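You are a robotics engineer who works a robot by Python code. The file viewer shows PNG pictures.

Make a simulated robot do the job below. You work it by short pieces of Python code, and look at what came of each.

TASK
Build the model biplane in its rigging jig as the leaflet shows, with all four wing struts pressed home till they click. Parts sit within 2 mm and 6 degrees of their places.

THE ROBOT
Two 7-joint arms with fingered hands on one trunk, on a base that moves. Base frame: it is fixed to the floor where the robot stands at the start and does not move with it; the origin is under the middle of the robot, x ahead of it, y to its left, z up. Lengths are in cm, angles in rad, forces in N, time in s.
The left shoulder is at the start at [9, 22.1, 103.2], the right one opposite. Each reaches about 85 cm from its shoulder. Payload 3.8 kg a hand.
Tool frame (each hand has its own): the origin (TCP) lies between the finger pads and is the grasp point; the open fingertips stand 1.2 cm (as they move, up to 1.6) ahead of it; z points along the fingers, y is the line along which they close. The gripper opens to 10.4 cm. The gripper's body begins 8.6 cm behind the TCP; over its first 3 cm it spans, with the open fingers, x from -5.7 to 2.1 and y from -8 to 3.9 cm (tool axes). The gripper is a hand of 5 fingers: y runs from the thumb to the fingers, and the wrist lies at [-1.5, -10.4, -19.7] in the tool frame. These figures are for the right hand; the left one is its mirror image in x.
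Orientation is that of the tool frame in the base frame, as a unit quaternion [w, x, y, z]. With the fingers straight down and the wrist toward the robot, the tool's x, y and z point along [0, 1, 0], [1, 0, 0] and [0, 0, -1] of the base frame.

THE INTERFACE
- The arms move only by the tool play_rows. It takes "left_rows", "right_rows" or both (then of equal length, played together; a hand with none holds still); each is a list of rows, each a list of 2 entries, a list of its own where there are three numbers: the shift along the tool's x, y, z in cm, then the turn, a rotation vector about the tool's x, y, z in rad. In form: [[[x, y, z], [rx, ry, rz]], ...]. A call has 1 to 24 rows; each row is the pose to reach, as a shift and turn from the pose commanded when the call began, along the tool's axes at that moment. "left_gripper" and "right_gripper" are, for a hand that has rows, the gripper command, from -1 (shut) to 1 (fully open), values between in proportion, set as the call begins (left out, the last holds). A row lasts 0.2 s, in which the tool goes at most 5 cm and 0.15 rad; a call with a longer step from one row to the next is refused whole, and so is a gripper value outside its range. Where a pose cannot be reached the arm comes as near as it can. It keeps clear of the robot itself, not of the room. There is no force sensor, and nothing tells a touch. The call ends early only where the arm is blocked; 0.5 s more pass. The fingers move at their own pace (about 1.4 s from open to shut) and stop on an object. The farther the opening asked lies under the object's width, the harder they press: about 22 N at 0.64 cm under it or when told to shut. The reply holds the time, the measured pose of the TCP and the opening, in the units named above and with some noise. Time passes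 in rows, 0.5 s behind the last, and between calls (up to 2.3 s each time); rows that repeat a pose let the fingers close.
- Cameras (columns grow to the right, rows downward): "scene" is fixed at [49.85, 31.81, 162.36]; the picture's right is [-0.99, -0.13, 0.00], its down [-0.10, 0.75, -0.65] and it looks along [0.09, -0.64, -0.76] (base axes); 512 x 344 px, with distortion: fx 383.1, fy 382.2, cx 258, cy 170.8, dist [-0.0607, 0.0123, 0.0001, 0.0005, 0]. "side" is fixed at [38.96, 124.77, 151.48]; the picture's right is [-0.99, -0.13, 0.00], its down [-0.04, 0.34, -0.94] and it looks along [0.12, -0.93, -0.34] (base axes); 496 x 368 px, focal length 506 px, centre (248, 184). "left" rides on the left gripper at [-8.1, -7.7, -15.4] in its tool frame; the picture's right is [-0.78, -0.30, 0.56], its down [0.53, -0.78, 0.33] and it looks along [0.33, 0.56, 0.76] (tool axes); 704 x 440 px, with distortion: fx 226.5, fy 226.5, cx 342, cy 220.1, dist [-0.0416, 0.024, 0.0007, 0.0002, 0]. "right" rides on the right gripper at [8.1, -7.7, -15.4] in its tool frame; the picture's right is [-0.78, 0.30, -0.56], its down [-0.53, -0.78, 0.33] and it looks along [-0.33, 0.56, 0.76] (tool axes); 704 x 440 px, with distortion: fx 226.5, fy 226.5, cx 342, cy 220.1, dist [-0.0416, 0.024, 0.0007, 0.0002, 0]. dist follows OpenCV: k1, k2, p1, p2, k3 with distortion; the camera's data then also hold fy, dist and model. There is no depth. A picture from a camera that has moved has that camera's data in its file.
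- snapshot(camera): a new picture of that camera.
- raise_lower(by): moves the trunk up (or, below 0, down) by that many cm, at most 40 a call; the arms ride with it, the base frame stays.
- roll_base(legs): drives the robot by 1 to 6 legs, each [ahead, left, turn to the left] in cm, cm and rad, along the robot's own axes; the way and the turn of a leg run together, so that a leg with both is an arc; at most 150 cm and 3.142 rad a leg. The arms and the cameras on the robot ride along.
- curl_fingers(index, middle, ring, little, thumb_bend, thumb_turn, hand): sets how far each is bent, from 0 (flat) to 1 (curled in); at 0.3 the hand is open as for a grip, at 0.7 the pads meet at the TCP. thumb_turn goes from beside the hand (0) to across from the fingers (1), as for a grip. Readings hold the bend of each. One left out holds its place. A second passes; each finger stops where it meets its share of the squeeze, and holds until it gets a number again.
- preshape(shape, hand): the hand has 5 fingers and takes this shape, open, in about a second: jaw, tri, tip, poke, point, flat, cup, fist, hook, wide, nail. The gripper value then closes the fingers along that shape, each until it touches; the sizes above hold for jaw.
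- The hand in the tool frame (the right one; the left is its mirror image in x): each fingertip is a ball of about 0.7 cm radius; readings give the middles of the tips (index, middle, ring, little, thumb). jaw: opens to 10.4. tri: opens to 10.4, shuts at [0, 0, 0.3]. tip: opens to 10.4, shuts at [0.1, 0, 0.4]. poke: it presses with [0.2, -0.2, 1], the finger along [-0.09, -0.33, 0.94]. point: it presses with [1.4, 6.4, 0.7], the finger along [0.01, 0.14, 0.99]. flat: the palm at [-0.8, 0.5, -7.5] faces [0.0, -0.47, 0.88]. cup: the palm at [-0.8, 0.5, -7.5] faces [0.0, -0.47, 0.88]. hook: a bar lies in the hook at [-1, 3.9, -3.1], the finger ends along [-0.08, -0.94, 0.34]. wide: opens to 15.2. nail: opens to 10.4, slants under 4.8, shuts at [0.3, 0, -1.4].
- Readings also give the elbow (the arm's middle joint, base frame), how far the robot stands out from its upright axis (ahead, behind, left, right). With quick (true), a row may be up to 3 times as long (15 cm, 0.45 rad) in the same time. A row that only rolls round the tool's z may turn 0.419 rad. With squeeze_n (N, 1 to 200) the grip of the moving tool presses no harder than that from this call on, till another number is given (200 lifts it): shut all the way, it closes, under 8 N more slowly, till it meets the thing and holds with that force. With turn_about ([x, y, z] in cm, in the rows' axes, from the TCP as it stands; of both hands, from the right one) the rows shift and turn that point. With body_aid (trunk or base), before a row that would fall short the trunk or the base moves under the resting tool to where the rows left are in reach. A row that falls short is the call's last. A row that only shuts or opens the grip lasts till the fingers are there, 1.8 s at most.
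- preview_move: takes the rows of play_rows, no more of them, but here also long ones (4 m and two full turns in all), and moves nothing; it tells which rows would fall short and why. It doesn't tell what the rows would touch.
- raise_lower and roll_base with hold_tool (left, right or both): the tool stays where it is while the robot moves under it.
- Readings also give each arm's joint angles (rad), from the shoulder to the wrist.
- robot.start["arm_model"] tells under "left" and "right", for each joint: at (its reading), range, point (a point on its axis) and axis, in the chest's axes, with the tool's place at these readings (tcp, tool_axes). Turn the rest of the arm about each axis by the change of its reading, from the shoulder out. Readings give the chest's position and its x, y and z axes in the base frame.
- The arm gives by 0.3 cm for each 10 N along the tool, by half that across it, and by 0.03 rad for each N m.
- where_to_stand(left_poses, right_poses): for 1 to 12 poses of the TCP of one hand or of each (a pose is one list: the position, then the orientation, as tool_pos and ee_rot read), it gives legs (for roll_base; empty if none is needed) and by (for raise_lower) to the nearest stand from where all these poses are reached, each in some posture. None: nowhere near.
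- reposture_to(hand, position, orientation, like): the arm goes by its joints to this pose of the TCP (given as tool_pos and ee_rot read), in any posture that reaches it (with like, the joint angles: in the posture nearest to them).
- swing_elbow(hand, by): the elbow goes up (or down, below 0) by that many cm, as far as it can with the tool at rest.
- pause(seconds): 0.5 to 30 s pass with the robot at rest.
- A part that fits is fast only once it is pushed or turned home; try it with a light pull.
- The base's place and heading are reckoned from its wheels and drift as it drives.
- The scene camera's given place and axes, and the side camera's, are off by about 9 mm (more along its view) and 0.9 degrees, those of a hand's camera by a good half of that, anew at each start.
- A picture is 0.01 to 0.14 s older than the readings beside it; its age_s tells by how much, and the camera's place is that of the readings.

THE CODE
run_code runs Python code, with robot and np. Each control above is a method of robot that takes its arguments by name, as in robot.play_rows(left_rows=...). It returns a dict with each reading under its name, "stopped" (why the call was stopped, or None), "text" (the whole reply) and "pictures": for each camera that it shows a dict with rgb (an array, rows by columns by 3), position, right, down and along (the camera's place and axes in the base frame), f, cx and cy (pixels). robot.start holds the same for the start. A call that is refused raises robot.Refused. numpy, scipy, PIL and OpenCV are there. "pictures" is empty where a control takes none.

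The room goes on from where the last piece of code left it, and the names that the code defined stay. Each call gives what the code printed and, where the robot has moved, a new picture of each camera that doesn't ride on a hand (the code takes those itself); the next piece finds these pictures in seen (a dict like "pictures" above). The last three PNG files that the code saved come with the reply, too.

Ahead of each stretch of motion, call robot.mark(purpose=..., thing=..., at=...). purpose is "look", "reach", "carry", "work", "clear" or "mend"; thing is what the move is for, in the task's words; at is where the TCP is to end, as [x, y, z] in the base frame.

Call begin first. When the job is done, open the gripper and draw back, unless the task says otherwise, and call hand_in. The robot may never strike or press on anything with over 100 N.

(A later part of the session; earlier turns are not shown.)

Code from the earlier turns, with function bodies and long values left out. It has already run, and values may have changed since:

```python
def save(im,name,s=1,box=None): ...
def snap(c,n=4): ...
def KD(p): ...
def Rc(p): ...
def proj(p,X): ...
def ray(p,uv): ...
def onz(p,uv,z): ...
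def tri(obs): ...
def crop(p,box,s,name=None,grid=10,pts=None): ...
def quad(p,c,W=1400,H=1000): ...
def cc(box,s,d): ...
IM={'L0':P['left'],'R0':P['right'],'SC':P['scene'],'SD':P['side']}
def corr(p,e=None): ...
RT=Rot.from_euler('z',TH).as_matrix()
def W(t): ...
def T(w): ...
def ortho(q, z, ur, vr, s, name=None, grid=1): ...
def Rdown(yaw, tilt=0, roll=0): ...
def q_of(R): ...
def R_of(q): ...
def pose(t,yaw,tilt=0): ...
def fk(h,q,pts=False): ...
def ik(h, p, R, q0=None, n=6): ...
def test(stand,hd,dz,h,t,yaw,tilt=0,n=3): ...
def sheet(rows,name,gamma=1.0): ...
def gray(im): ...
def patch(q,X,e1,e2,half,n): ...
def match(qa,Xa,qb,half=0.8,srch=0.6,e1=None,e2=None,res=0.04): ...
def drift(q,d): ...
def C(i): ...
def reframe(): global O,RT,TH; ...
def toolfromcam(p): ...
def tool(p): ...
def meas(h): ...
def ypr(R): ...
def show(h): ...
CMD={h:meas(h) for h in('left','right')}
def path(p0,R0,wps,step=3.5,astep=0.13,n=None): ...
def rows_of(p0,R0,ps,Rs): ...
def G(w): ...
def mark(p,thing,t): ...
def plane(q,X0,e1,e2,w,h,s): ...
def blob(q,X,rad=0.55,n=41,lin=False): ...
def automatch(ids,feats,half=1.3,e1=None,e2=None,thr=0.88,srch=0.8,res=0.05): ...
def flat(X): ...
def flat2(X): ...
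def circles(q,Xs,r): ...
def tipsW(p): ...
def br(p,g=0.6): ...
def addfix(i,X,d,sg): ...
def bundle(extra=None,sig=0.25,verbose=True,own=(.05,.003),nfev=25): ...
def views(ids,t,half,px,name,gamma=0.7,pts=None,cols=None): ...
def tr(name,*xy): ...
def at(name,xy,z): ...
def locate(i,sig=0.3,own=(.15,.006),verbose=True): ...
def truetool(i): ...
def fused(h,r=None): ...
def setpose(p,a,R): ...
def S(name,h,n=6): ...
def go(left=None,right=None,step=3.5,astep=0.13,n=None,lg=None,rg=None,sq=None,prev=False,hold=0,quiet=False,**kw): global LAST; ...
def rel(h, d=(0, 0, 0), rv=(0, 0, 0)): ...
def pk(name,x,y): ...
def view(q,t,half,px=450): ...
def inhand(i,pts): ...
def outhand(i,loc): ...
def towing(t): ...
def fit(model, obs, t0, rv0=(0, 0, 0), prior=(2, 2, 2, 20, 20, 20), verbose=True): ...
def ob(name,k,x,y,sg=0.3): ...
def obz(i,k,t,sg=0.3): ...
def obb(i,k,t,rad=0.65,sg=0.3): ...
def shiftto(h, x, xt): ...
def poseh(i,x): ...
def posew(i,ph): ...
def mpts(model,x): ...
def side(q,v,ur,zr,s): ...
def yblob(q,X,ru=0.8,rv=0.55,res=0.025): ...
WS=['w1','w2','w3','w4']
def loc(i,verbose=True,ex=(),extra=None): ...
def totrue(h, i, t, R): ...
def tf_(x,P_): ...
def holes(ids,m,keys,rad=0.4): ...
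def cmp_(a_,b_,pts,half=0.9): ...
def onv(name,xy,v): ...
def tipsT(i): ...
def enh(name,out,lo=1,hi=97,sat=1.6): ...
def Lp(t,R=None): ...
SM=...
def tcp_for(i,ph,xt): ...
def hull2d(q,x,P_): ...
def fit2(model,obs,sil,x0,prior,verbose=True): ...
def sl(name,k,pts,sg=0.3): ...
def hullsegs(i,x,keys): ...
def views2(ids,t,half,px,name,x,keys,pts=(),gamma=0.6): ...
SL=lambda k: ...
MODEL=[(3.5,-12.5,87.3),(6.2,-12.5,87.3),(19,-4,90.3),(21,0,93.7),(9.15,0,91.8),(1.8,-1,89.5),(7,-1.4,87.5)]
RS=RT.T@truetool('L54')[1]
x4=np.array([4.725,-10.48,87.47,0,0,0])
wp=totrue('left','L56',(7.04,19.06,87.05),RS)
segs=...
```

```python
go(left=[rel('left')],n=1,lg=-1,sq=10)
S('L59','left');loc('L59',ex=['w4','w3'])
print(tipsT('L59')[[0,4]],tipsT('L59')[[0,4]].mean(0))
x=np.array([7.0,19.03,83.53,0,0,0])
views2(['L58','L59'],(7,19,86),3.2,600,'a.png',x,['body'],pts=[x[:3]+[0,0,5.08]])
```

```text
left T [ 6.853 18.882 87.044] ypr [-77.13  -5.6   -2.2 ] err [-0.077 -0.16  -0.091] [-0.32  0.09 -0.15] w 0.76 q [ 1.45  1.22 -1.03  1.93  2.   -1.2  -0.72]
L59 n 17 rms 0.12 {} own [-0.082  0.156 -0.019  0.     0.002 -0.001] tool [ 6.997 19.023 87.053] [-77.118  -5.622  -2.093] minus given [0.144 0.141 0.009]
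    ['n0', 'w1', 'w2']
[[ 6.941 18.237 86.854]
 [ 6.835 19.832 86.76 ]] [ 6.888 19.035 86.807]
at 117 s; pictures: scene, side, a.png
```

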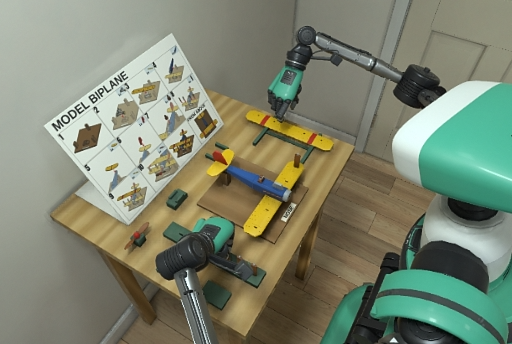

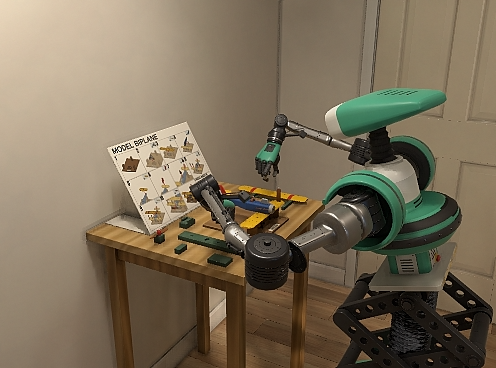

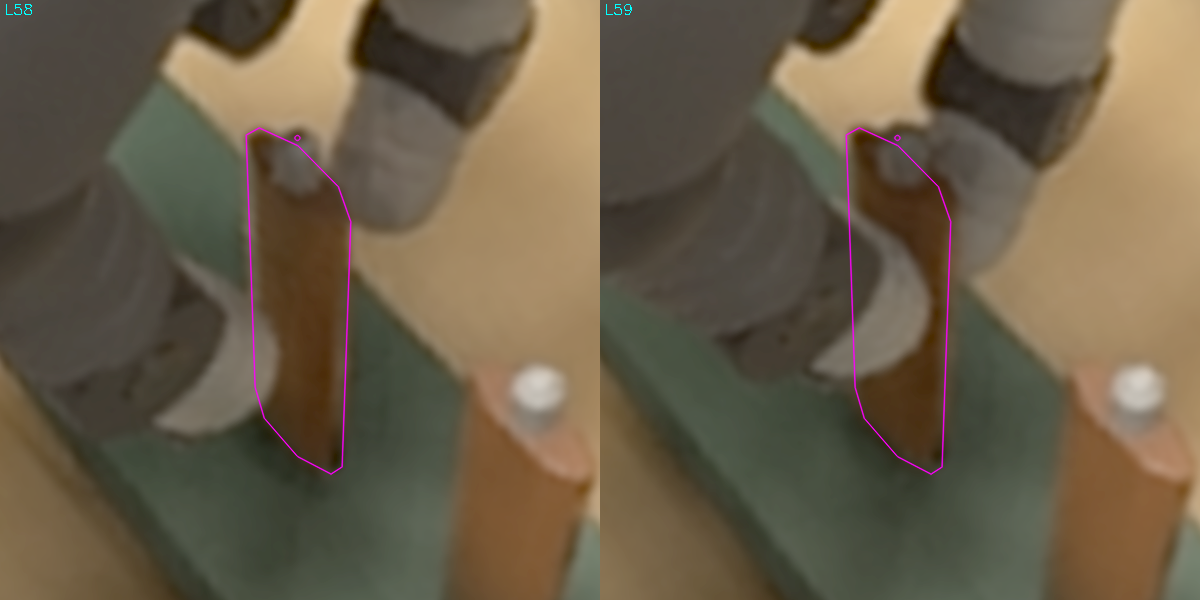

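```python
x=np.array([7.0,19.02,83.53,0,0,0]); PH10=poseh('L59',x); print(PH10[0])
p0=T(CMD['left'][0]); RSc=RT.T@CMD['left'][1]
tgt=Lp((4.74,-4.95,93.5),RSc)
w1=[(p0+[0,0,1.5],RSc)]
mark('carry','wing strut',(4.74,-4.95,90.95))
go(left=w1,n=3)
w2=[(p0+[0,-0.3,5.5],RSc),((6.2,11,97.0),RSc),((5.0,0,98.0),RSc),(tgt[0]+[0,0.2,2.4],RSc),tgt]
if go(left=w2,prev=True):
    go(left=w2,lg=-1,sq=22)
S('L60','left');S('R60','right')
loc('L60',ex=['w4']);loc('R60',ex=WS)
x=posew('L60',PH10);print(x)
views2(['L60','R60'],x[:3]+[0,0,1.5],3.8,700,'a.png',x,['body','ten'],pts=[SL('w3'),tf_(x,[SM['pin']])])
```

```text
[ 0.13  -0.342  3.504]
left T [ 6.877 18.93  88.44 ] ypr [-77.14  -5.57  -2.14] err [-0.053 -0.112 -0.195] [-0.28  0.04 -0.15] w 0.73 q [ 1.47  1.22 -1.02  1.92  2.   -1.23 -0.7 ]
12 every row is in reach
left T [ 4.606 -4.961 93.427] ypr [-77.14  -5.64  -2.05] err [-0.014  0.019 -0.073] [-0.32 -0.05 -0.15] w 0.53 q [ 1.74  0.6  -1.2   1.9   1.65 -1.15 -0.04]
L60 n 7 rms 0.36 {'w2': [-1.1, -0.2]} own [-0.061  0.042  0.034  0.001 -0.     0.   ] tool [ 4.685 -4.93  93.409] [-77.117  -5.581  -2.058] minus given [ 0.079  0.031 -0.018]
    ['n0', 'n1', 'u1', 'u2', 'w2', 'w3']
R60 n 20 rms 0.11 {} own [-0.025  0.063  0.041  0.     0.    -0.   ] tool [ 15.139 -25.776  88.438] [89.941  0.098 -0.366] minus given [ 0.025 -0.038 -0.071]
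    ['u1', 'u2']
[ 4.689 -4.929 89.886  0.048 -0.024  0.004]
at 121 s; pictures: scene, side, a.png
```

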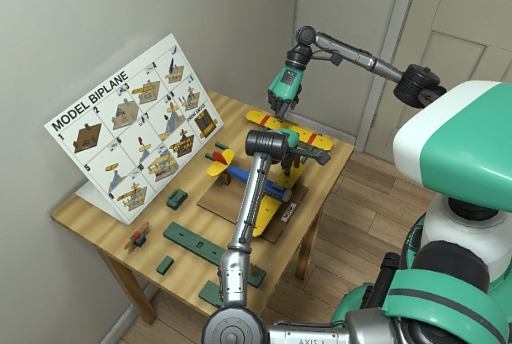

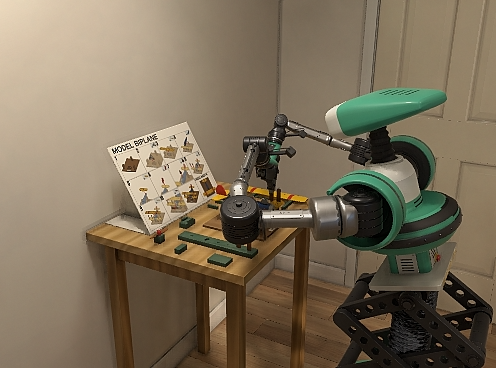

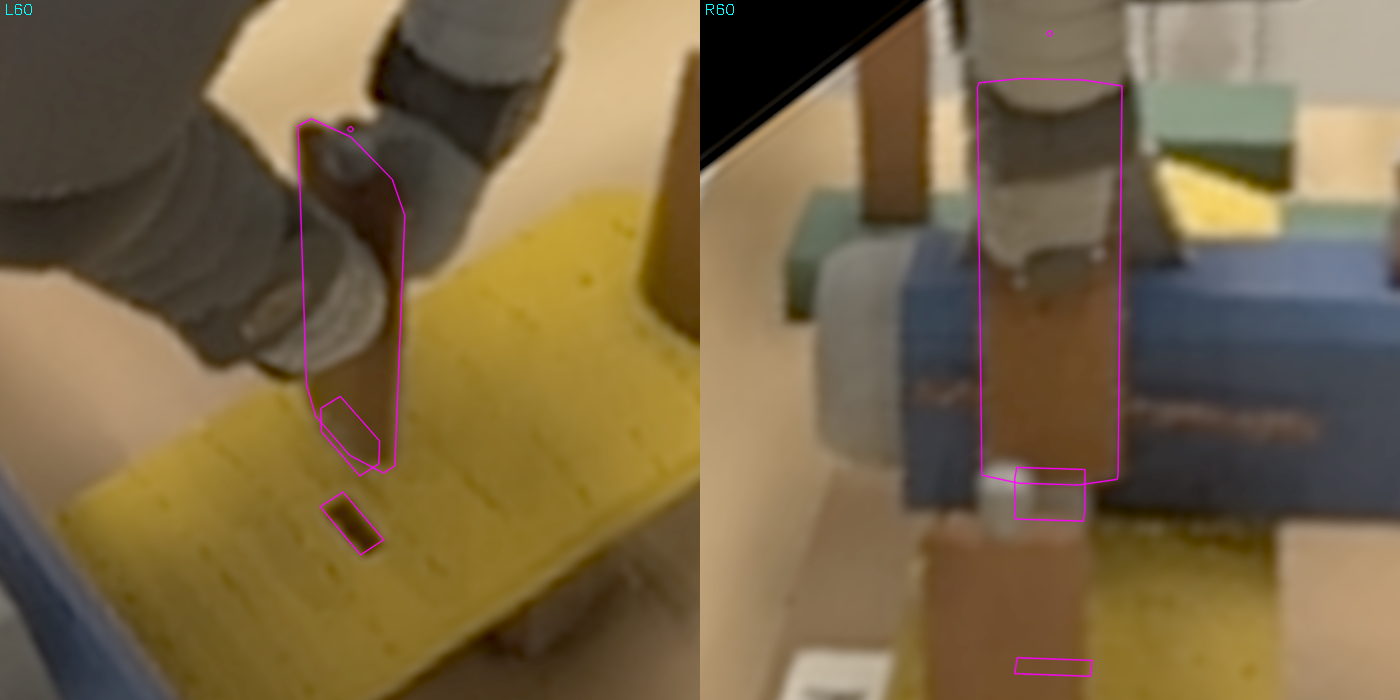

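```python
loc('L60',ex=['w4','w2'])
x=posew('L60',PH10);print(x)
views(['L60','R60'],x[:3]+[0,0,1.6],2.7,760,'a.png',gamma=0.5)
views2(['L60','R60'],x[:3]+[0,0,1.6],2.7,760,'b.png',x,['body','ten'],pts=[SL('w3'),tf_(x,[SM['pin']])],gamma=0.5)
```

```text
L60 n 6 rms 0.15 {} own [-0.031  0.054  0.02   0.001  0.     0.   ] tool [ 4.664 -4.914 93.403] [-77.104  -5.608  -2.047] minus given [ 0.059  0.047 -0.024]
    ['n0', 'n1', 'u1', 'u2', 'w3']
[ 4.67  -4.915 89.88   0.024 -0.041  0.018]
at 121 s; pictures: a.png, b.png
```

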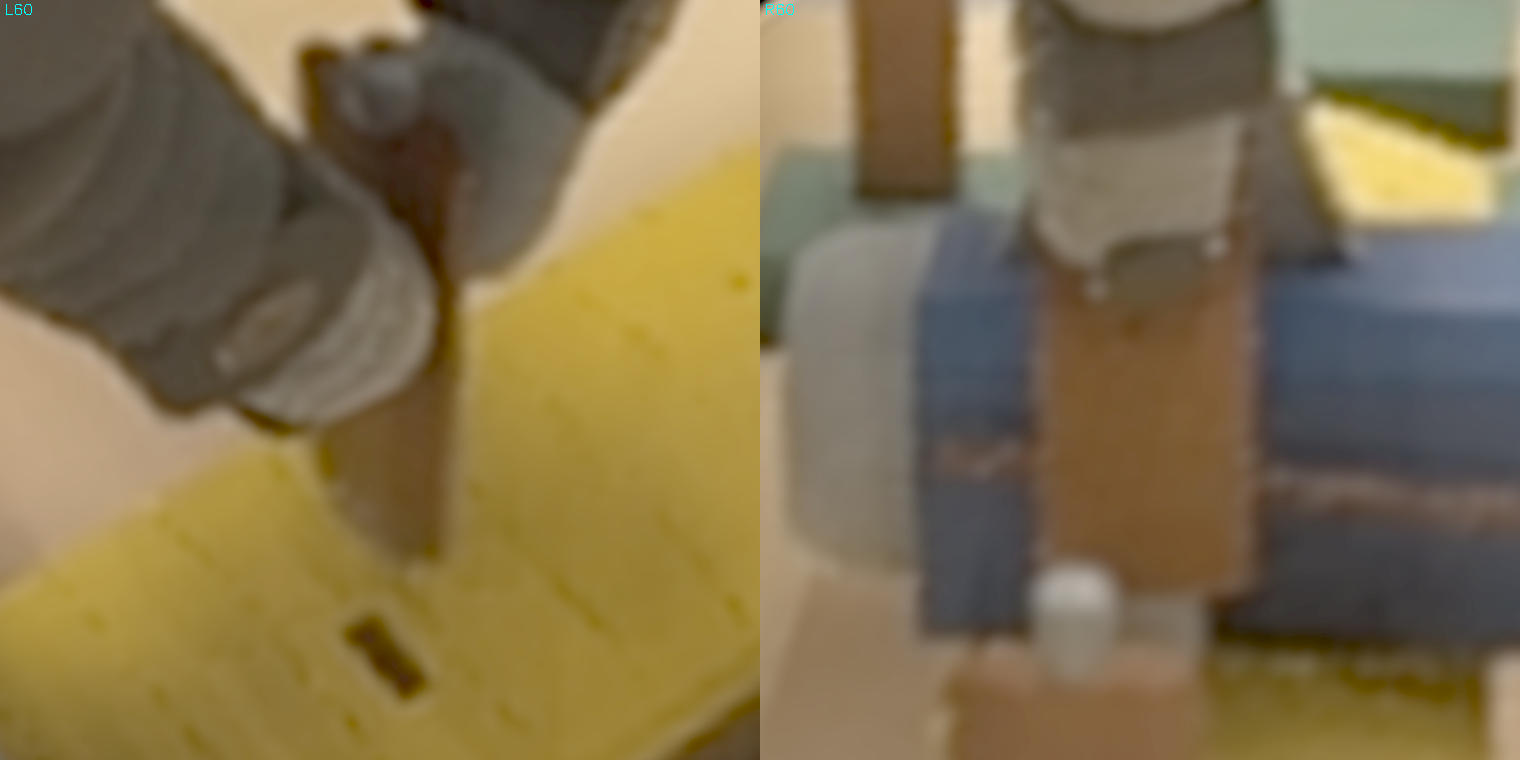

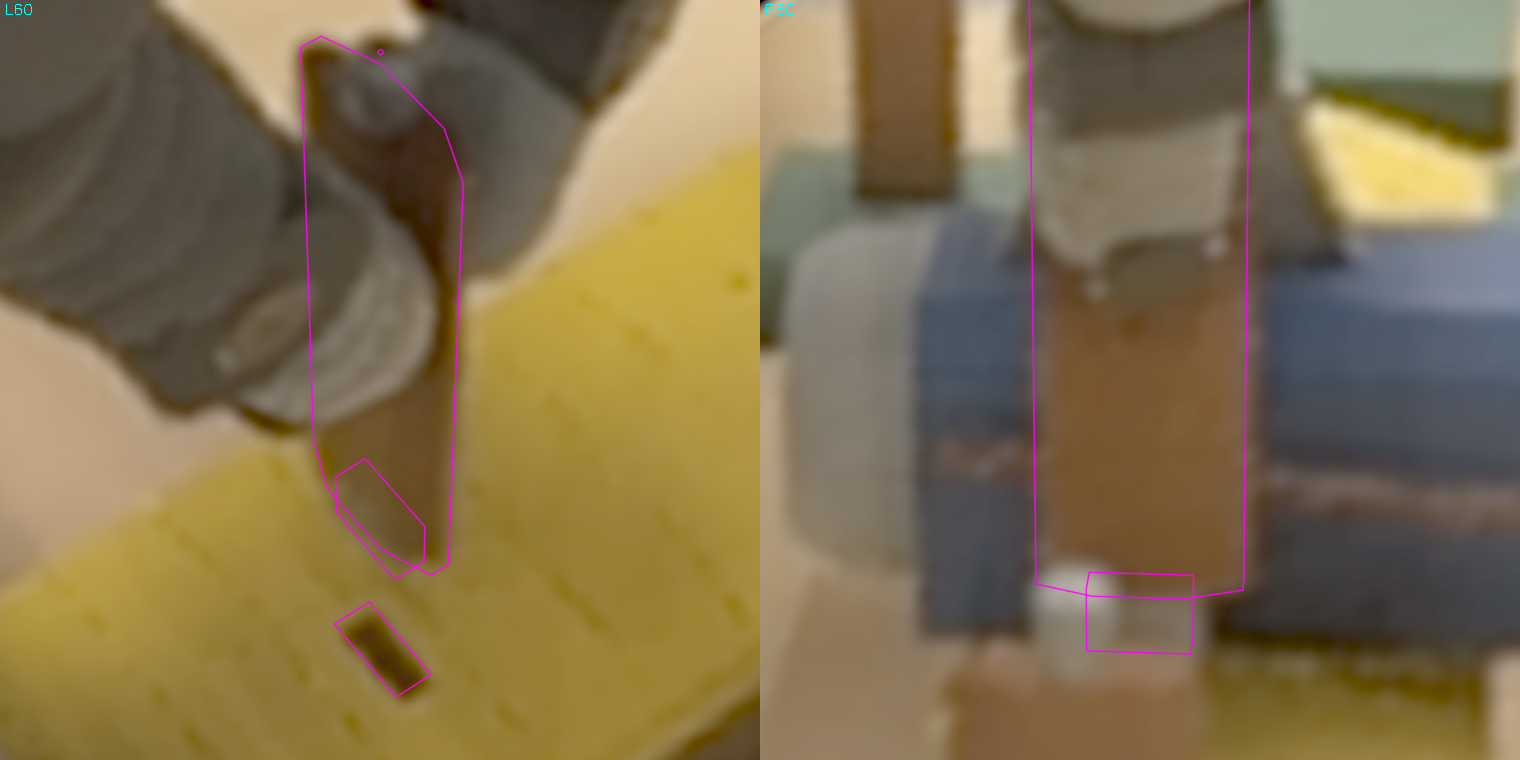

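```python
views(['L60','R60'],x[:3]+[0,0,1.6],2.7,760,'a.png',gamma=0.5)
sil=[sl('a.png','body',[(300,70),(302,120),(316,450),(462,320),(456,430),(448,540),(430,564)]),
     sl('a.png','body',[(1040,300),(1042,420),(1044,540),(1258,280),(1257,420),(1254,570),(1150,593),(1230,595)]),
     sl('a.png','ten',[(1208,620)])]
x60=fit2(SM,[],sil,x,(.2,.2,.1,3,3,4))
# first strut in hand, for comparison
print(poseh('L54',np.array([4.70,-10.48,87.47,0,0,0]))[0],poseh('L60',x60)[0])
a=crop(IM['L54'],(320,235,390,295),10,grid=0);b=crop(IM['L60'],(320,235,390,295),10,grid=0);c=crop(IM['L49'],(320,235,390,295),10,grid=0)
save((255*(np.hstack([c,b])/255.)**0.5),'b.png')
views2(['L60','R60'],x[:3]+[0,0,1.6],2.7,760,'a.png',x60,['body','ten'],pts=[SL('w3'),tf_(x60,[SM['pin']])],gamma=0.5)
```

```text
body le [ 0.1  0.  -0.   0.2  0.1 -0.   0.1] body ri [ 0.1  0.1  0.1  0.2  0.1 -0.  -0.3  0.2] ten ri [0.3] 
pose [ 4.751 -4.951 89.902  0.32  -0.361  1.699] sd [0.018 0.02  0.026 0.646 0.736 1.169]
[ 0.14  -0.289  3.455] [ 0.201 -0.287  3.485]
at 121 s; pictures: b.png, a.png
```

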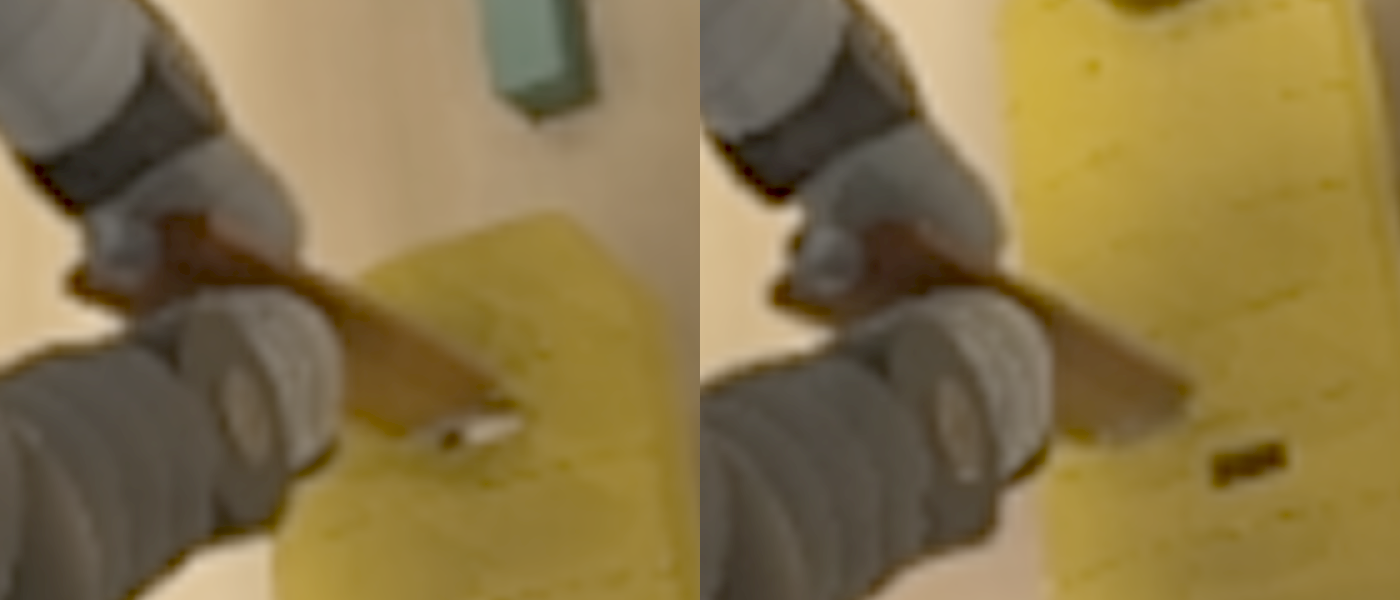

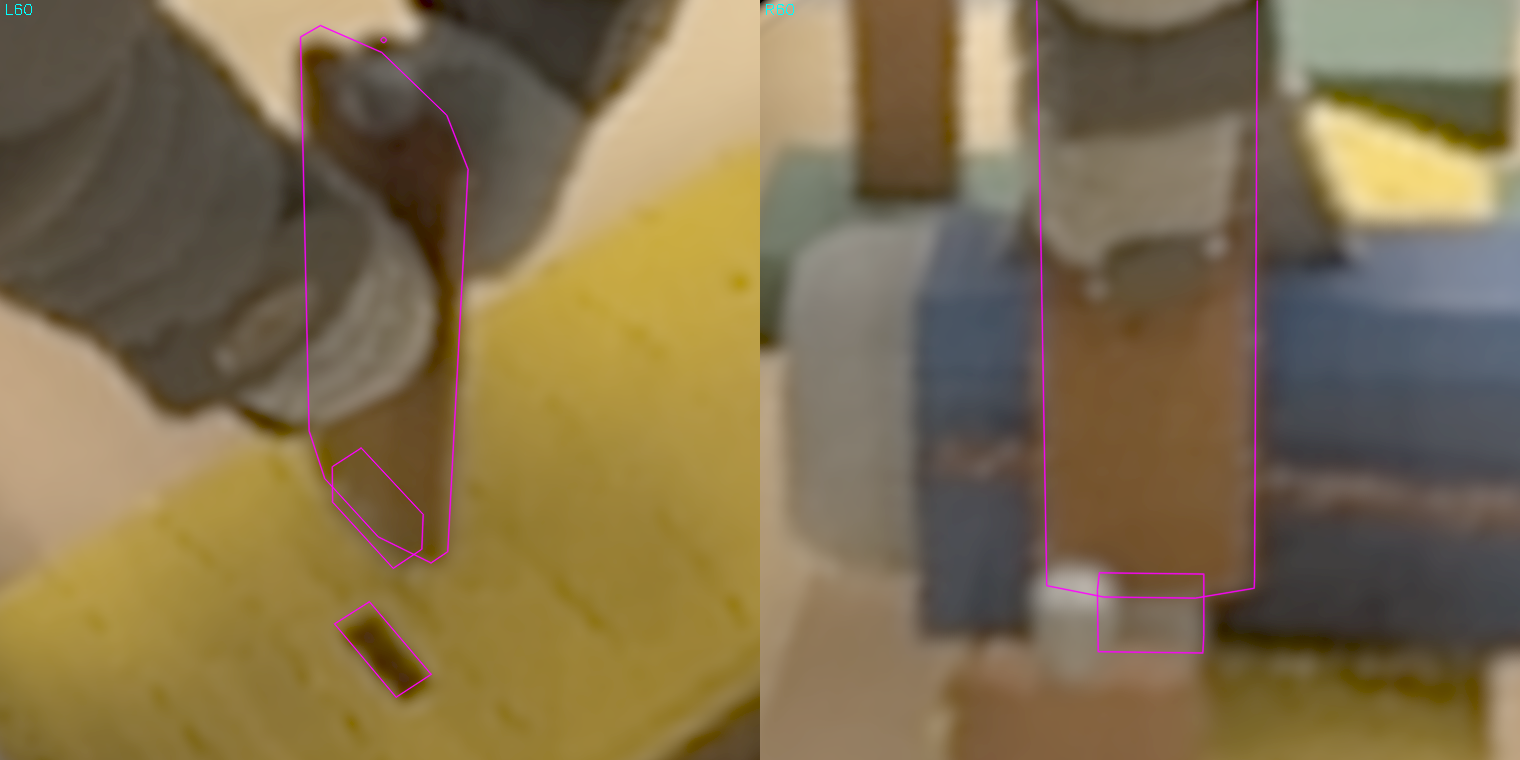

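```python
sil.append(sl('a.png','body',[(318,42),(345,50)]))
x60=fit2(SM,[],sil,x,(.2,.2,.1,3,3,3))
PH=poseh('L60',x60);print(PH[0])
xt=[4.73,-4.985,88.25,x60[3]*0.3,x60[4]*0.3,x60[5]*0.5]
wp=shiftto('left',x60,xt);print(wp[0]-T(CMD['left'][0]))
go(left=[wp],n=3)
S('L61','left');S('R61','right')
loc('L61',ex=['w4','w2','w3']);loc('R61',ex=WS)
x=posew('L61',PH);print(x)
views2(['L61','R61'],x[:3]+[0,0,0.3],2,700,'a.png',x,['body','ten'],pts=[SL('w3')],gamma=0.5)
views(['L61','R61'],x[:3]+[0,0,0.3],2,700,'b.png',gamma=0.5)
```

```text
body le [ 0.  -0.  -0.1  0.1  0.1 -0.   0. ] body ri [-0.2 -0.   0.2  0.5  0.2 -0.2 -0.5  0.1] ten ri [0.1] body le [-0.2 -0.1] 
pose [ 4.765 -4.958 89.881 -0.523 -1.498  1.741] sd [0.016 0.019 0.024 0.451 0.468 1.133]
[ 0.214 -0.279  3.506]
[ 0.03  -0.048 -1.629]
left T [ 4.693 -4.852 91.746] ypr [-77.82  -5.06  -2.88] err [ 0.043  0.177 -0.125] [-0.31 -0.17 -0.02] w 0.53 q [ 1.71  0.6  -1.21  1.89  1.65 -1.14 -0.07]
L61 n 5 rms 0.11 {} own [-0.     0.024  0.003  0.001  0.    -0.001] tool [ 4.715 -4.825 91.736] [-77.831  -5.035  -2.823] minus given [ 0.022  0.026 -0.009]
    ['n0', 'n1', 'u1', 'u2']
R61 n 19 rms 0.11 {} own [-0.015  0.043  0.061 -0.     0.     0.   ] tool [ 15.145 -25.782  88.422] [89.928  0.106 -0.362] minus given [ 0.026 -0.004 -0.072]
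    ['u1', 'u2']
[ 4.762 -4.846 88.213 -0.129 -0.621  0.941]
at 122 s; pictures: scene, side, a.png, b.png
```

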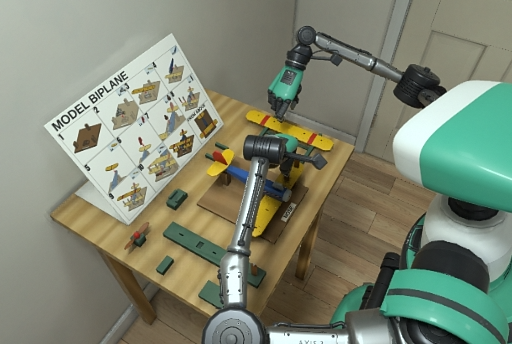

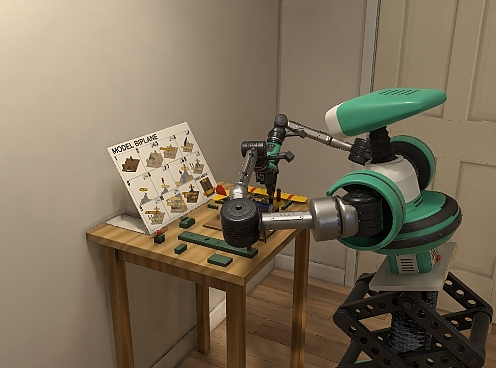

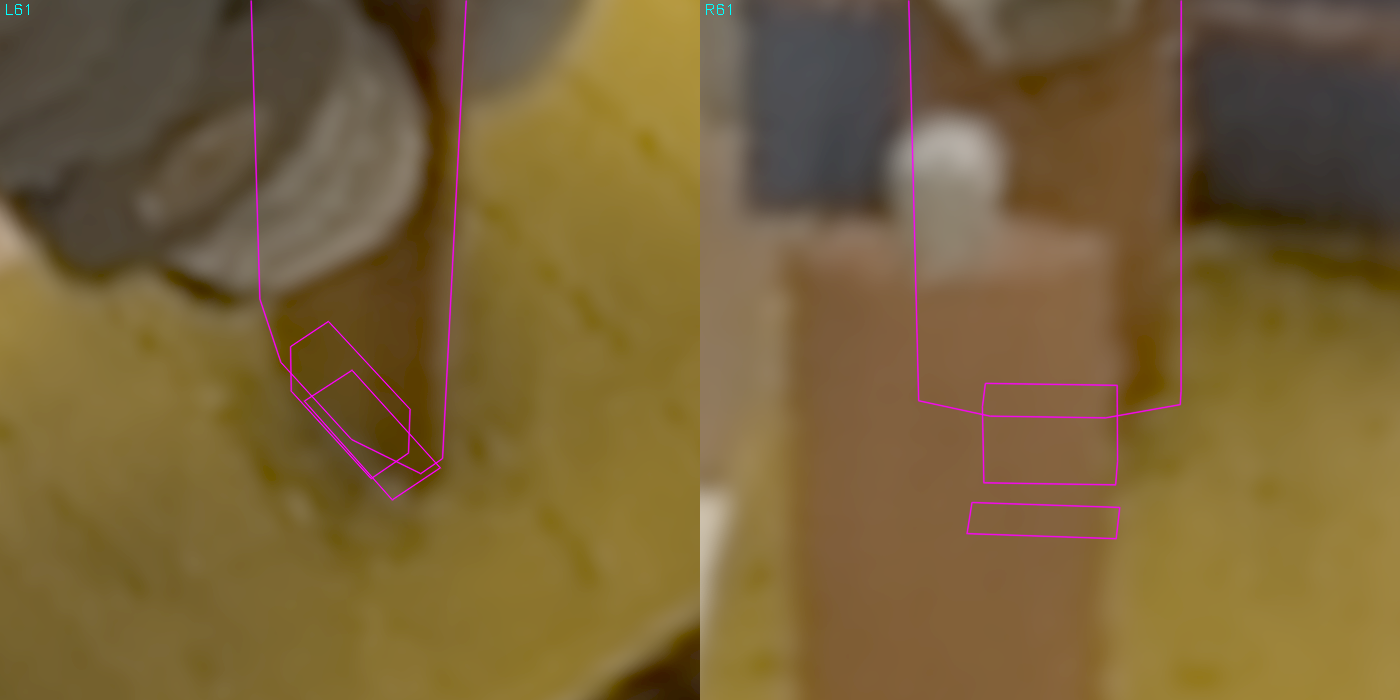

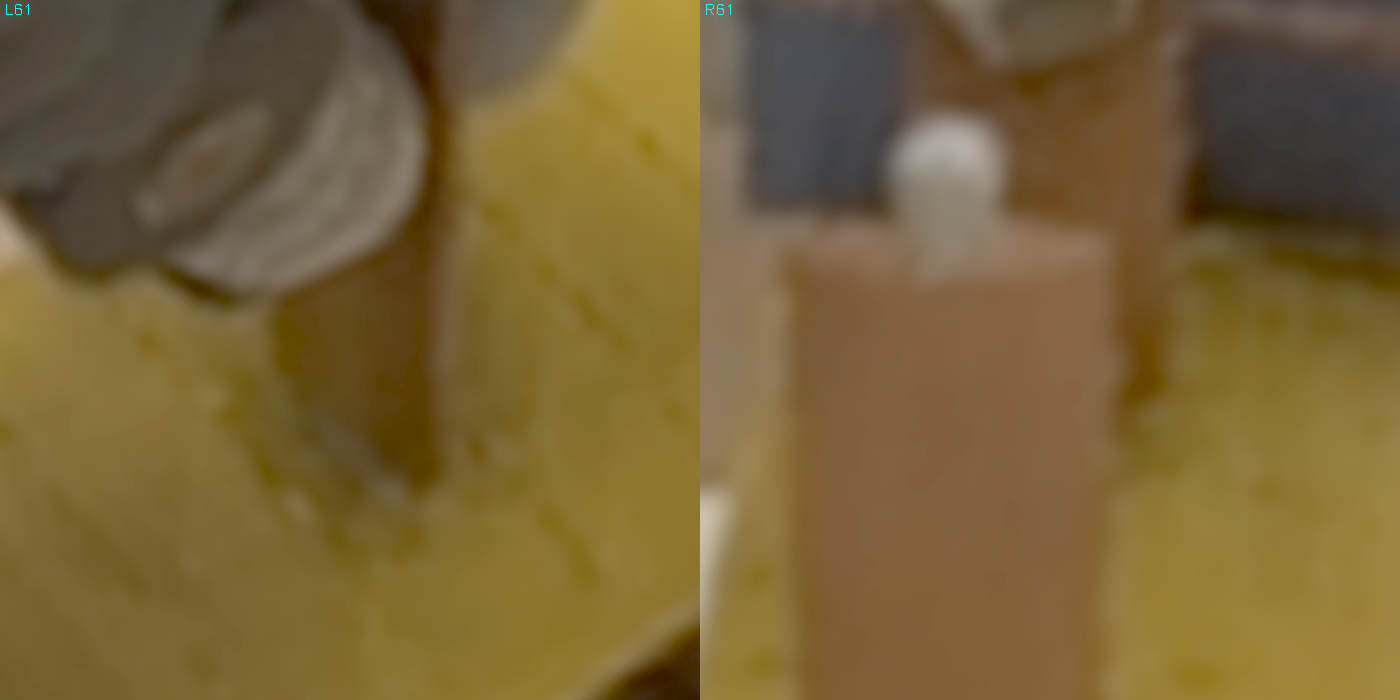

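```python
go(left=[rel('left',(-0.035,-0.14,-0.18))],n=1)
S('L62','left');S('R62','right')
loc('L62',ex=['w4','w2','w3'])
x=posew('L62',PH);print(x)
cmp_('L61','L62',[(3.5,-7.5,87.4),(3.2,-3,87.4),(6.5,-2,87.4),(1.8,-1,89.5),(3.5,-12.5,87.3)])
views2(['L62','R62'],x[:3]+[0,0,0.3],2,600,'a.png',x,['body','ten'],pts=[SL('w3')],gamma=0.5)
```

```text
left T [ 4.702 -5.033 91.693] ypr [-77.81  -5.05  -2.86] err [0.087 0.135 0.002] [-0.29 -0.18 -0.02] w 0.53 q [ 1.71  0.59 -1.21  1.89  1.64 -1.14 -0.07]
L62 n 5 rms 0.15 {} own [ 0.008  0.038 -0.005  0.001  0.001 -0.   ] tool [ 4.721 -4.982 91.677] [-77.791  -5.015  -2.814] minus given [ 0.019  0.051 -0.016]
    ['n0', 'n1', 'u1', 'u2']
[ 4.768 -5.001 88.153 -0.107 -0.627  0.982]
L61 L62 (3.5, -7.5, 87.4) [-0.002 -0.054] 0.98
L61 L62 (3.2, -3, 87.4) [-0.003 -0.023] 0.99
L61 L62 (6.5, -2, 87.4) [-0.038  0.03 ] 0.99
L61 L62 (1.8, -1, 89.5) [-0.003 -0.002] 0.99
L61 L62 (3.5, -12.5, 87.3) [-0.001 -0.01 ] 1.0
at 123 s; pictures: scene, side, a.png
```

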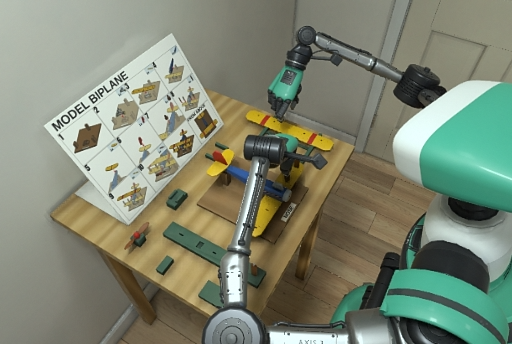

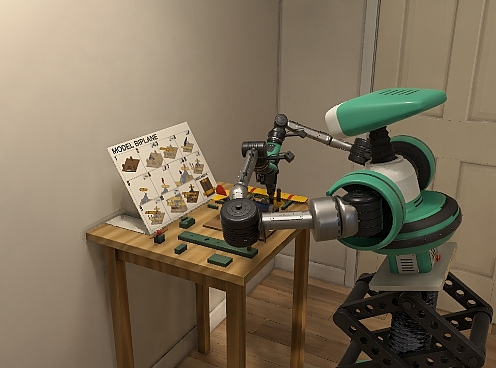

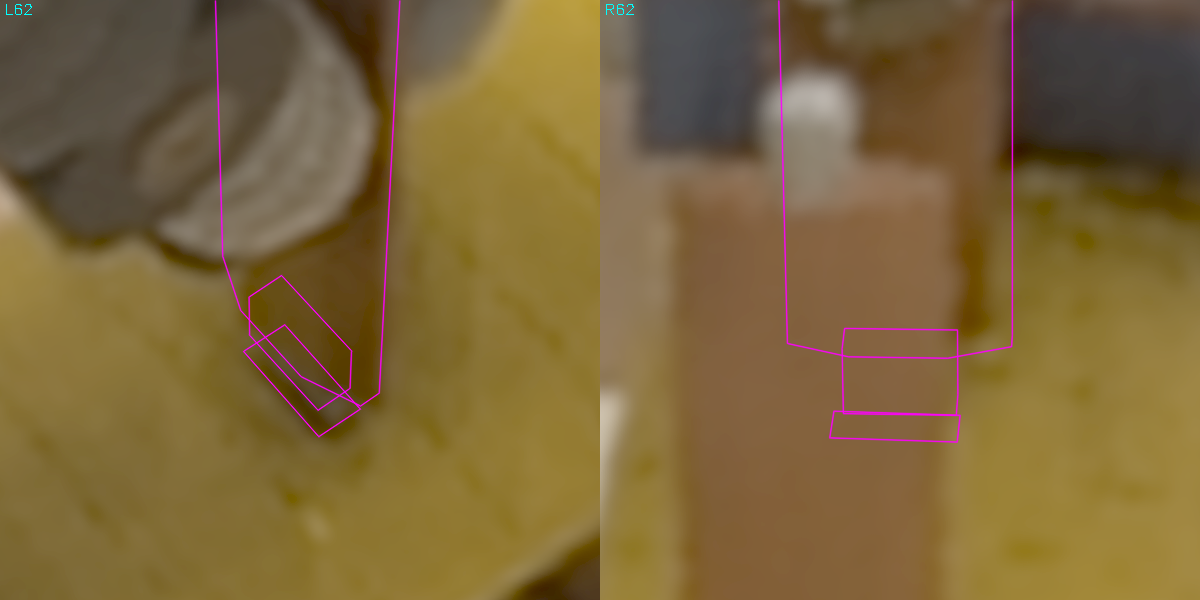

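```python
mark('work','wing strut',(4.7,-4.97,90.7))
go(left=[rel('left',(-0.04,0.0,-0.5))],n=2)
S('L63','left');S('R63','right')
loc('L63',ex=['w4','w2','w3']);loc('R62',ex=WS);loc('R63',ex=WS)
x=posew('L63',PH);print(x)
cmp_('L61','L63',[(3.5,-7.5,87.4),(3.2,-3,87.4),(6.5,-2,87.4),(1.8,-1,89.5),(3.5,-12.5,87.3)])
cmp_('R62','R63',MODEL)
views2(['L63','R63'],x[:3]+[0,0,0.3],2,600,'a.png',x,['body','ten'],pts=[SL('w3')],gamma=0.5)
box=(320,235,390,295)
save((255*(np.hstack([crop(IM[k],box,7,grid=0) for k in ('L60','L62','L63')])/255.)**0.5),'b.png')
```

```text
left T [ 4.616 -5.012 91.245] ypr [-77.89  -5.04  -2.82] err [0.041 0.157 0.054] [-0.28 -0.22 -0.09] w 0.53 q [ 1.7   0.6  -1.22  1.9   1.64 -1.14 -0.07]
L63 n 5 rms 0.13 {} own [-0.026  0.037 -0.013  0.001  0.002  0.   ] tool [ 4.674 -4.965 91.265] [-77.827  -5.06   -2.747] minus given [0.058 0.047 0.02 ]
    ['n0', 'n1', 'u1', 'u2']
R62 n 19 rms 0.11 {} own [-0.012  0.044  0.062 -0.     0.     0.   ] tool [ 15.144 -25.784  88.425] [89.926  0.106 -0.366] minus given [ 0.029 -0.004 -0.072]
    ['u1', 'u2']
R63 n 20 rms 0.11 {} own [-0.028  0.063  0.04   0.     0.    -0.   ] tool [ 15.13  -25.779  88.418] [89.933  0.103 -0.369] minus given [ 0.024 -0.041 -0.071]
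    ['u1', 'u2']
[ 4.726 -4.986 87.741 -0.138 -0.701  0.952]
L61 L63 (3.5, -7.5, 87.4) [-0.028 -0.3  ] 0.95
L61 L63 (3.2, -3, 87.4) [-0.009  0.01 ] 0.97
L61 L63 (6.5, -2, 87.4) [-0.044  0.009] 0.98
L61 L63 (1.8, -1, 89.5) [-0.015  0.005] 0.99
L61 L63 (3.5, -12.5, 87.3) [-0.04   0.046] 0.99
R62 R63 (3.5, -12.5, 87.3) [0.004 0.004] 1.0
R62 R63 (6.2, -12.5, 87.3) [-0.005  0.001] 1.0
R62 R63 (19, -4, 90.3) [-0.005  0.002] 1.0
R62 R63 (21, 0, 93.7) [ 0.004 -0.002] 1.0
R62 R63 (9.15, 0, 91.8) [-0.008 -0.142] 0.98
R62 R63 (1.8, -1, 89.5) [0.    0.005] 1.0
R62 R63 (7, -1.4, 87.5) [-0.002 -0.007] 1.0
at 123 s; pictures: scene, side, a.png, b.png
```

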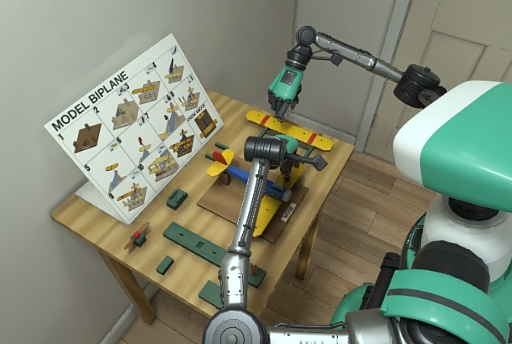

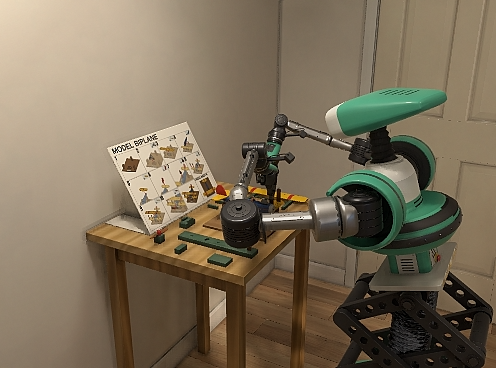

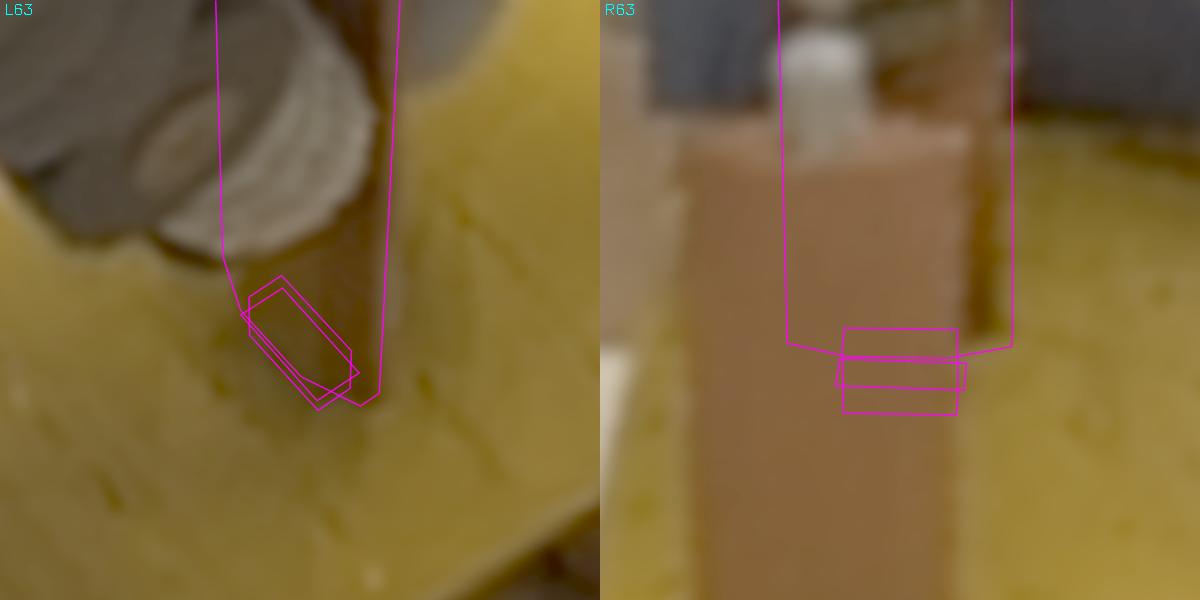

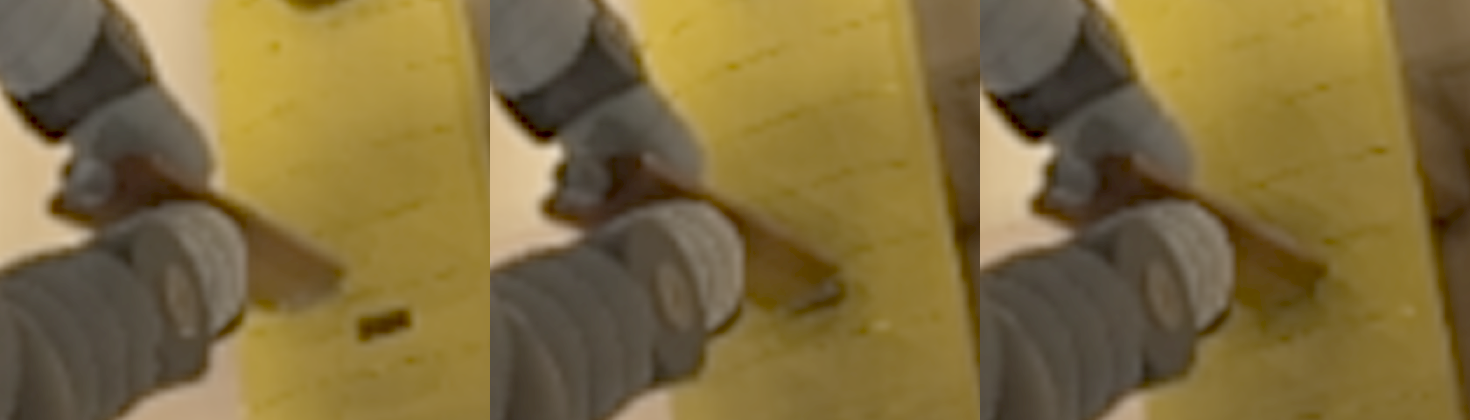

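```python
go(left=[rel('left',(0.0,0.0,-0.62))],n=3)
S('L64','left');S('R64','right')
loc('L64',ex=['w4','w2','w3']);loc('R64',ex=WS)
x=posew('L64',PH);print(x)
cmp_('L61','L64',[(3.2,-3,87.4),(6.5,-2,87.4),(1.8,-1,89.5),(3.5,-12.5,87.3)])
cmp_('R62','R64',MODEL)
x3=np.array([4.72,-4.99,87.47,0,0,0])
views2(['L64','R63','R64'],x3[:3]+[0,0,0.6],2,500,'a.png',x3,['body'],pts=[SL('w3')],gamma=0.5)
save((255*(np.hstack([crop(IM[k],box,7,grid=0) for k in ('L60','L63','L64')])/255.)**0.5),'b.png')
```

```text
left T [ 4.589 -5.137 90.911] ypr [-77.87  -5.26  -2.76] err [0.013 0.031 0.34 ] [-0.47 -0.33 -0.06] w 0.53 q [ 1.7   0.6  -1.22  1.9   1.63 -1.13 -0.07]
L64 n 5 rms 0.14 {} own [-0.02   0.055 -0.014  0.001  0.001 -0.   ] tool [ 4.639 -5.071 90.914] [-77.835  -5.243  -2.699] minus given [0.05  0.066 0.002]
    ['n0', 'n1', 'u1', 'u2']
R64 n 19 rms 0.14 {} own [ 0.     0.042  0.013 -0.    -0.    -0.   ] tool [ 15.088 -25.748  88.454] [89.934  0.11  -0.412] minus given [ 0.028 -0.021 -0.021]
    ['u1', 'u2']
[ 4.696 -5.103 87.391 -0.307 -0.785  0.949]
L61 L64 (3.2, -3, 87.4) [-0.029 -0.059] 0.98
L61 L64 (6.5, -2, 87.4) [ 0.01  -0.035] 0.98
L61 L64 (1.8, -1, 89.5) [-0.031 -0.045] 0.99
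L61 L64 (3.5, -12.5, 87.3) [-0.08   0.045] 0.98
R62 R64 (3.5, -12.5, 87.3) [-0.001 -0.055] 1.0
R62 R64 (6.2, -12.5, 87.3) [ 0.011 -0.08 ] 1.0
R62 R64 (19, -4, 90.3) [-0.02 -0.  ] 1.0
R62 R64 (21, 0, 93.7) [0.002 0.014] 1.0
R62 R64 (1.8, -1, 89.5) [-0.009  0.004] 0.99
R62 R64 (7, -1.4, 87.5) [-0.015 -0.031] 1.0
at 124 s; pictures: scene, side, a.png, b.png
```

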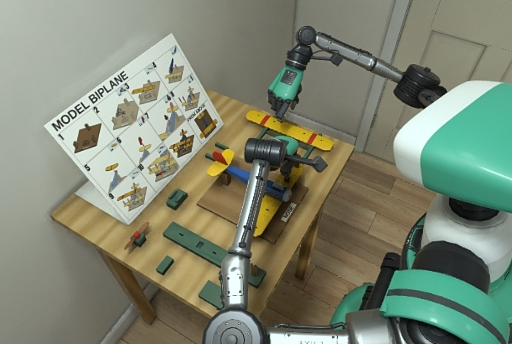

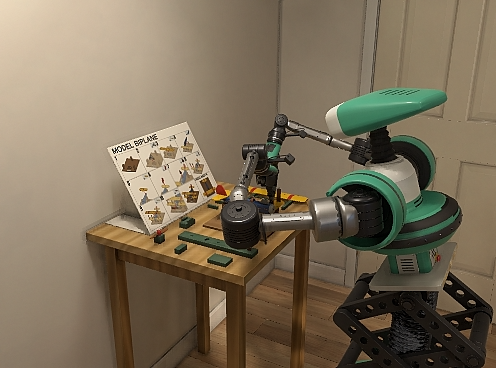

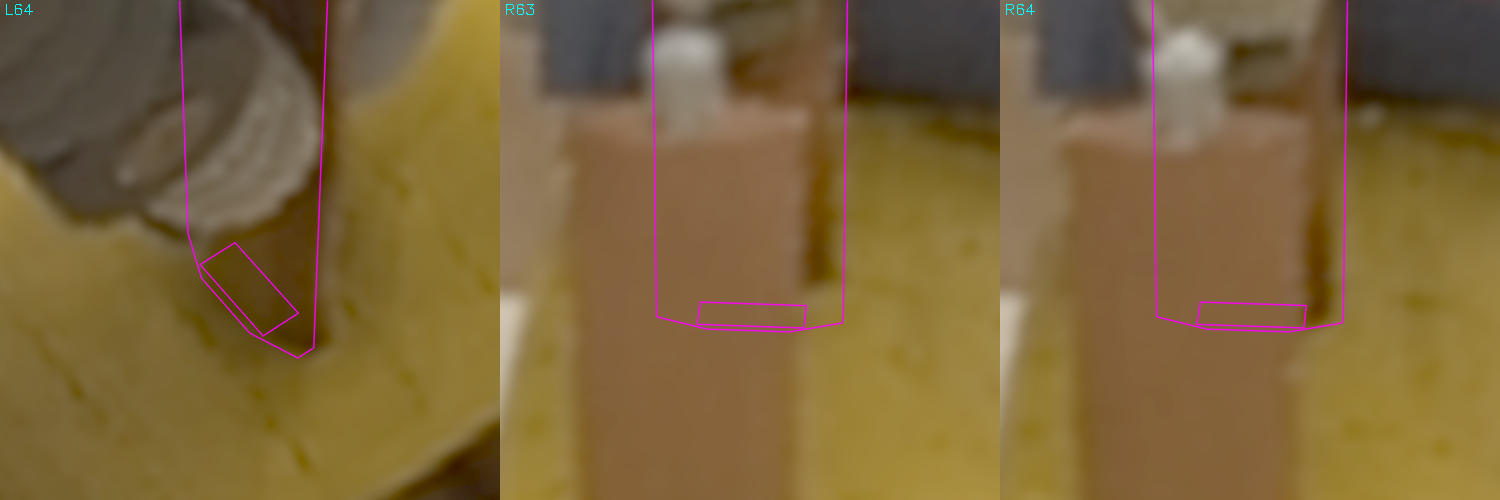

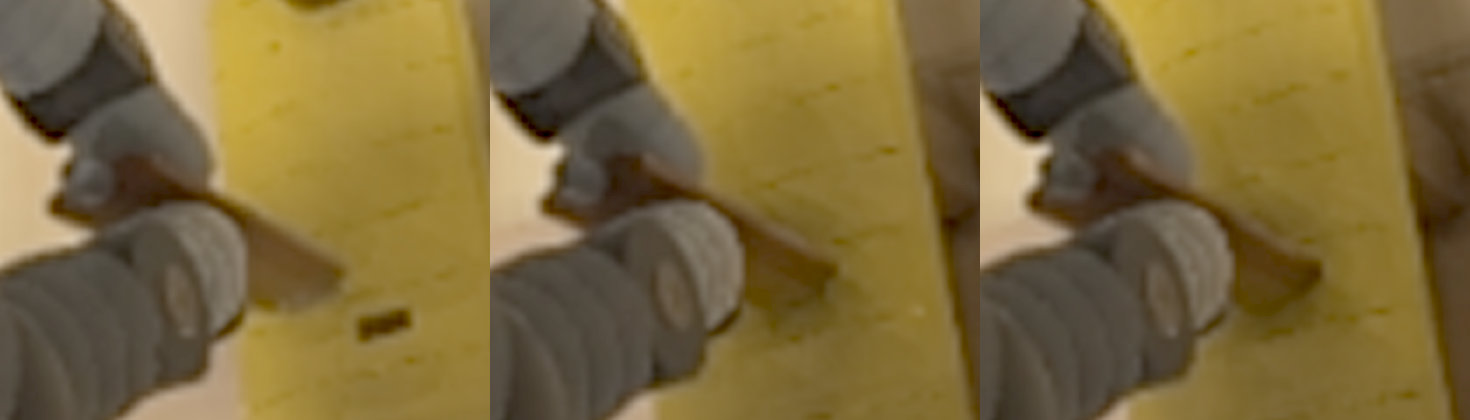

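```python
go(left=[rel('left',(0.0,0.0,0.56))],n=2)
S('L65','left');S('R65','right')
loc('L65',ex=['w4','w2','w3']);loc('R65',ex=WS)
x=posew('L65',PH);print(x)
cmp_('R62','R65',MODEL+[(4.7,-10.48,92.3)])
views2(['R63','R64','R65'],x3[:3]+[0,0,0.6],2,500,'a.png',x3,['body'],pts=[SL('w3')],gamma=0.5)
save((255*(np.hstack([crop(IM[k],box,7,grid=0) for k in ('L63','L64','L65')])/255.)**0.5),'b.png')
```

```text
left T [ 4.552 -5.082 90.981] ypr [-77.91  -4.98  -2.86] err [-0.024  0.086 -0.15 ] [-0.22 -0.17 -0.11] w 0.53 q [ 1.7   0.59 -1.22  1.9   1.63 -1.14 -0.07]
L65 n 5 rms 0.13 {} own [-0.021  0.027  0.015  0.001  0.002  0.001] tool [ 4.617 -5.055 90.982] [-77.811  -5.001  -2.789] minus given [0.066 0.027 0.001]
    ['n0', 'n1', 'u1', 'u2']
R65 n 20 rms 0.16 {} own [-0.034  0.056  0.051  0.     0.001 -0.   ] tool [ 15.15  -25.753  88.39 ] [89.939  0.104 -0.359] minus given [ 0.011 -0.031 -0.084]
    ['u1', 'u2']
[ 4.665 -5.073 87.459 -0.088 -0.648  0.964]
R62 R65 (3.5, -12.5, 87.3) [ 0.006 -0.074] 1.0
R62 R65 (6.2, -12.5, 87.3) [-0.011 -0.063] 1.0
R62 R65 (19, -4, 90.3) [-0.014 -0.001] 1.0
R62 R65 (21, 0, 93.7) [-0.017 -0.032] 1.0
R62 R65 (1.8, -1, 89.5) [-0.017 -0.009] 0.99
R62 R65 (7, -1.4, 87.5) [-0.022 -0.041] 1.0
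R62 R65 (4.7, -10.48, 92.3) [-0.015 -0.096] 0.97
at 125 s; pictures: scene, side, a.png, b.png
```

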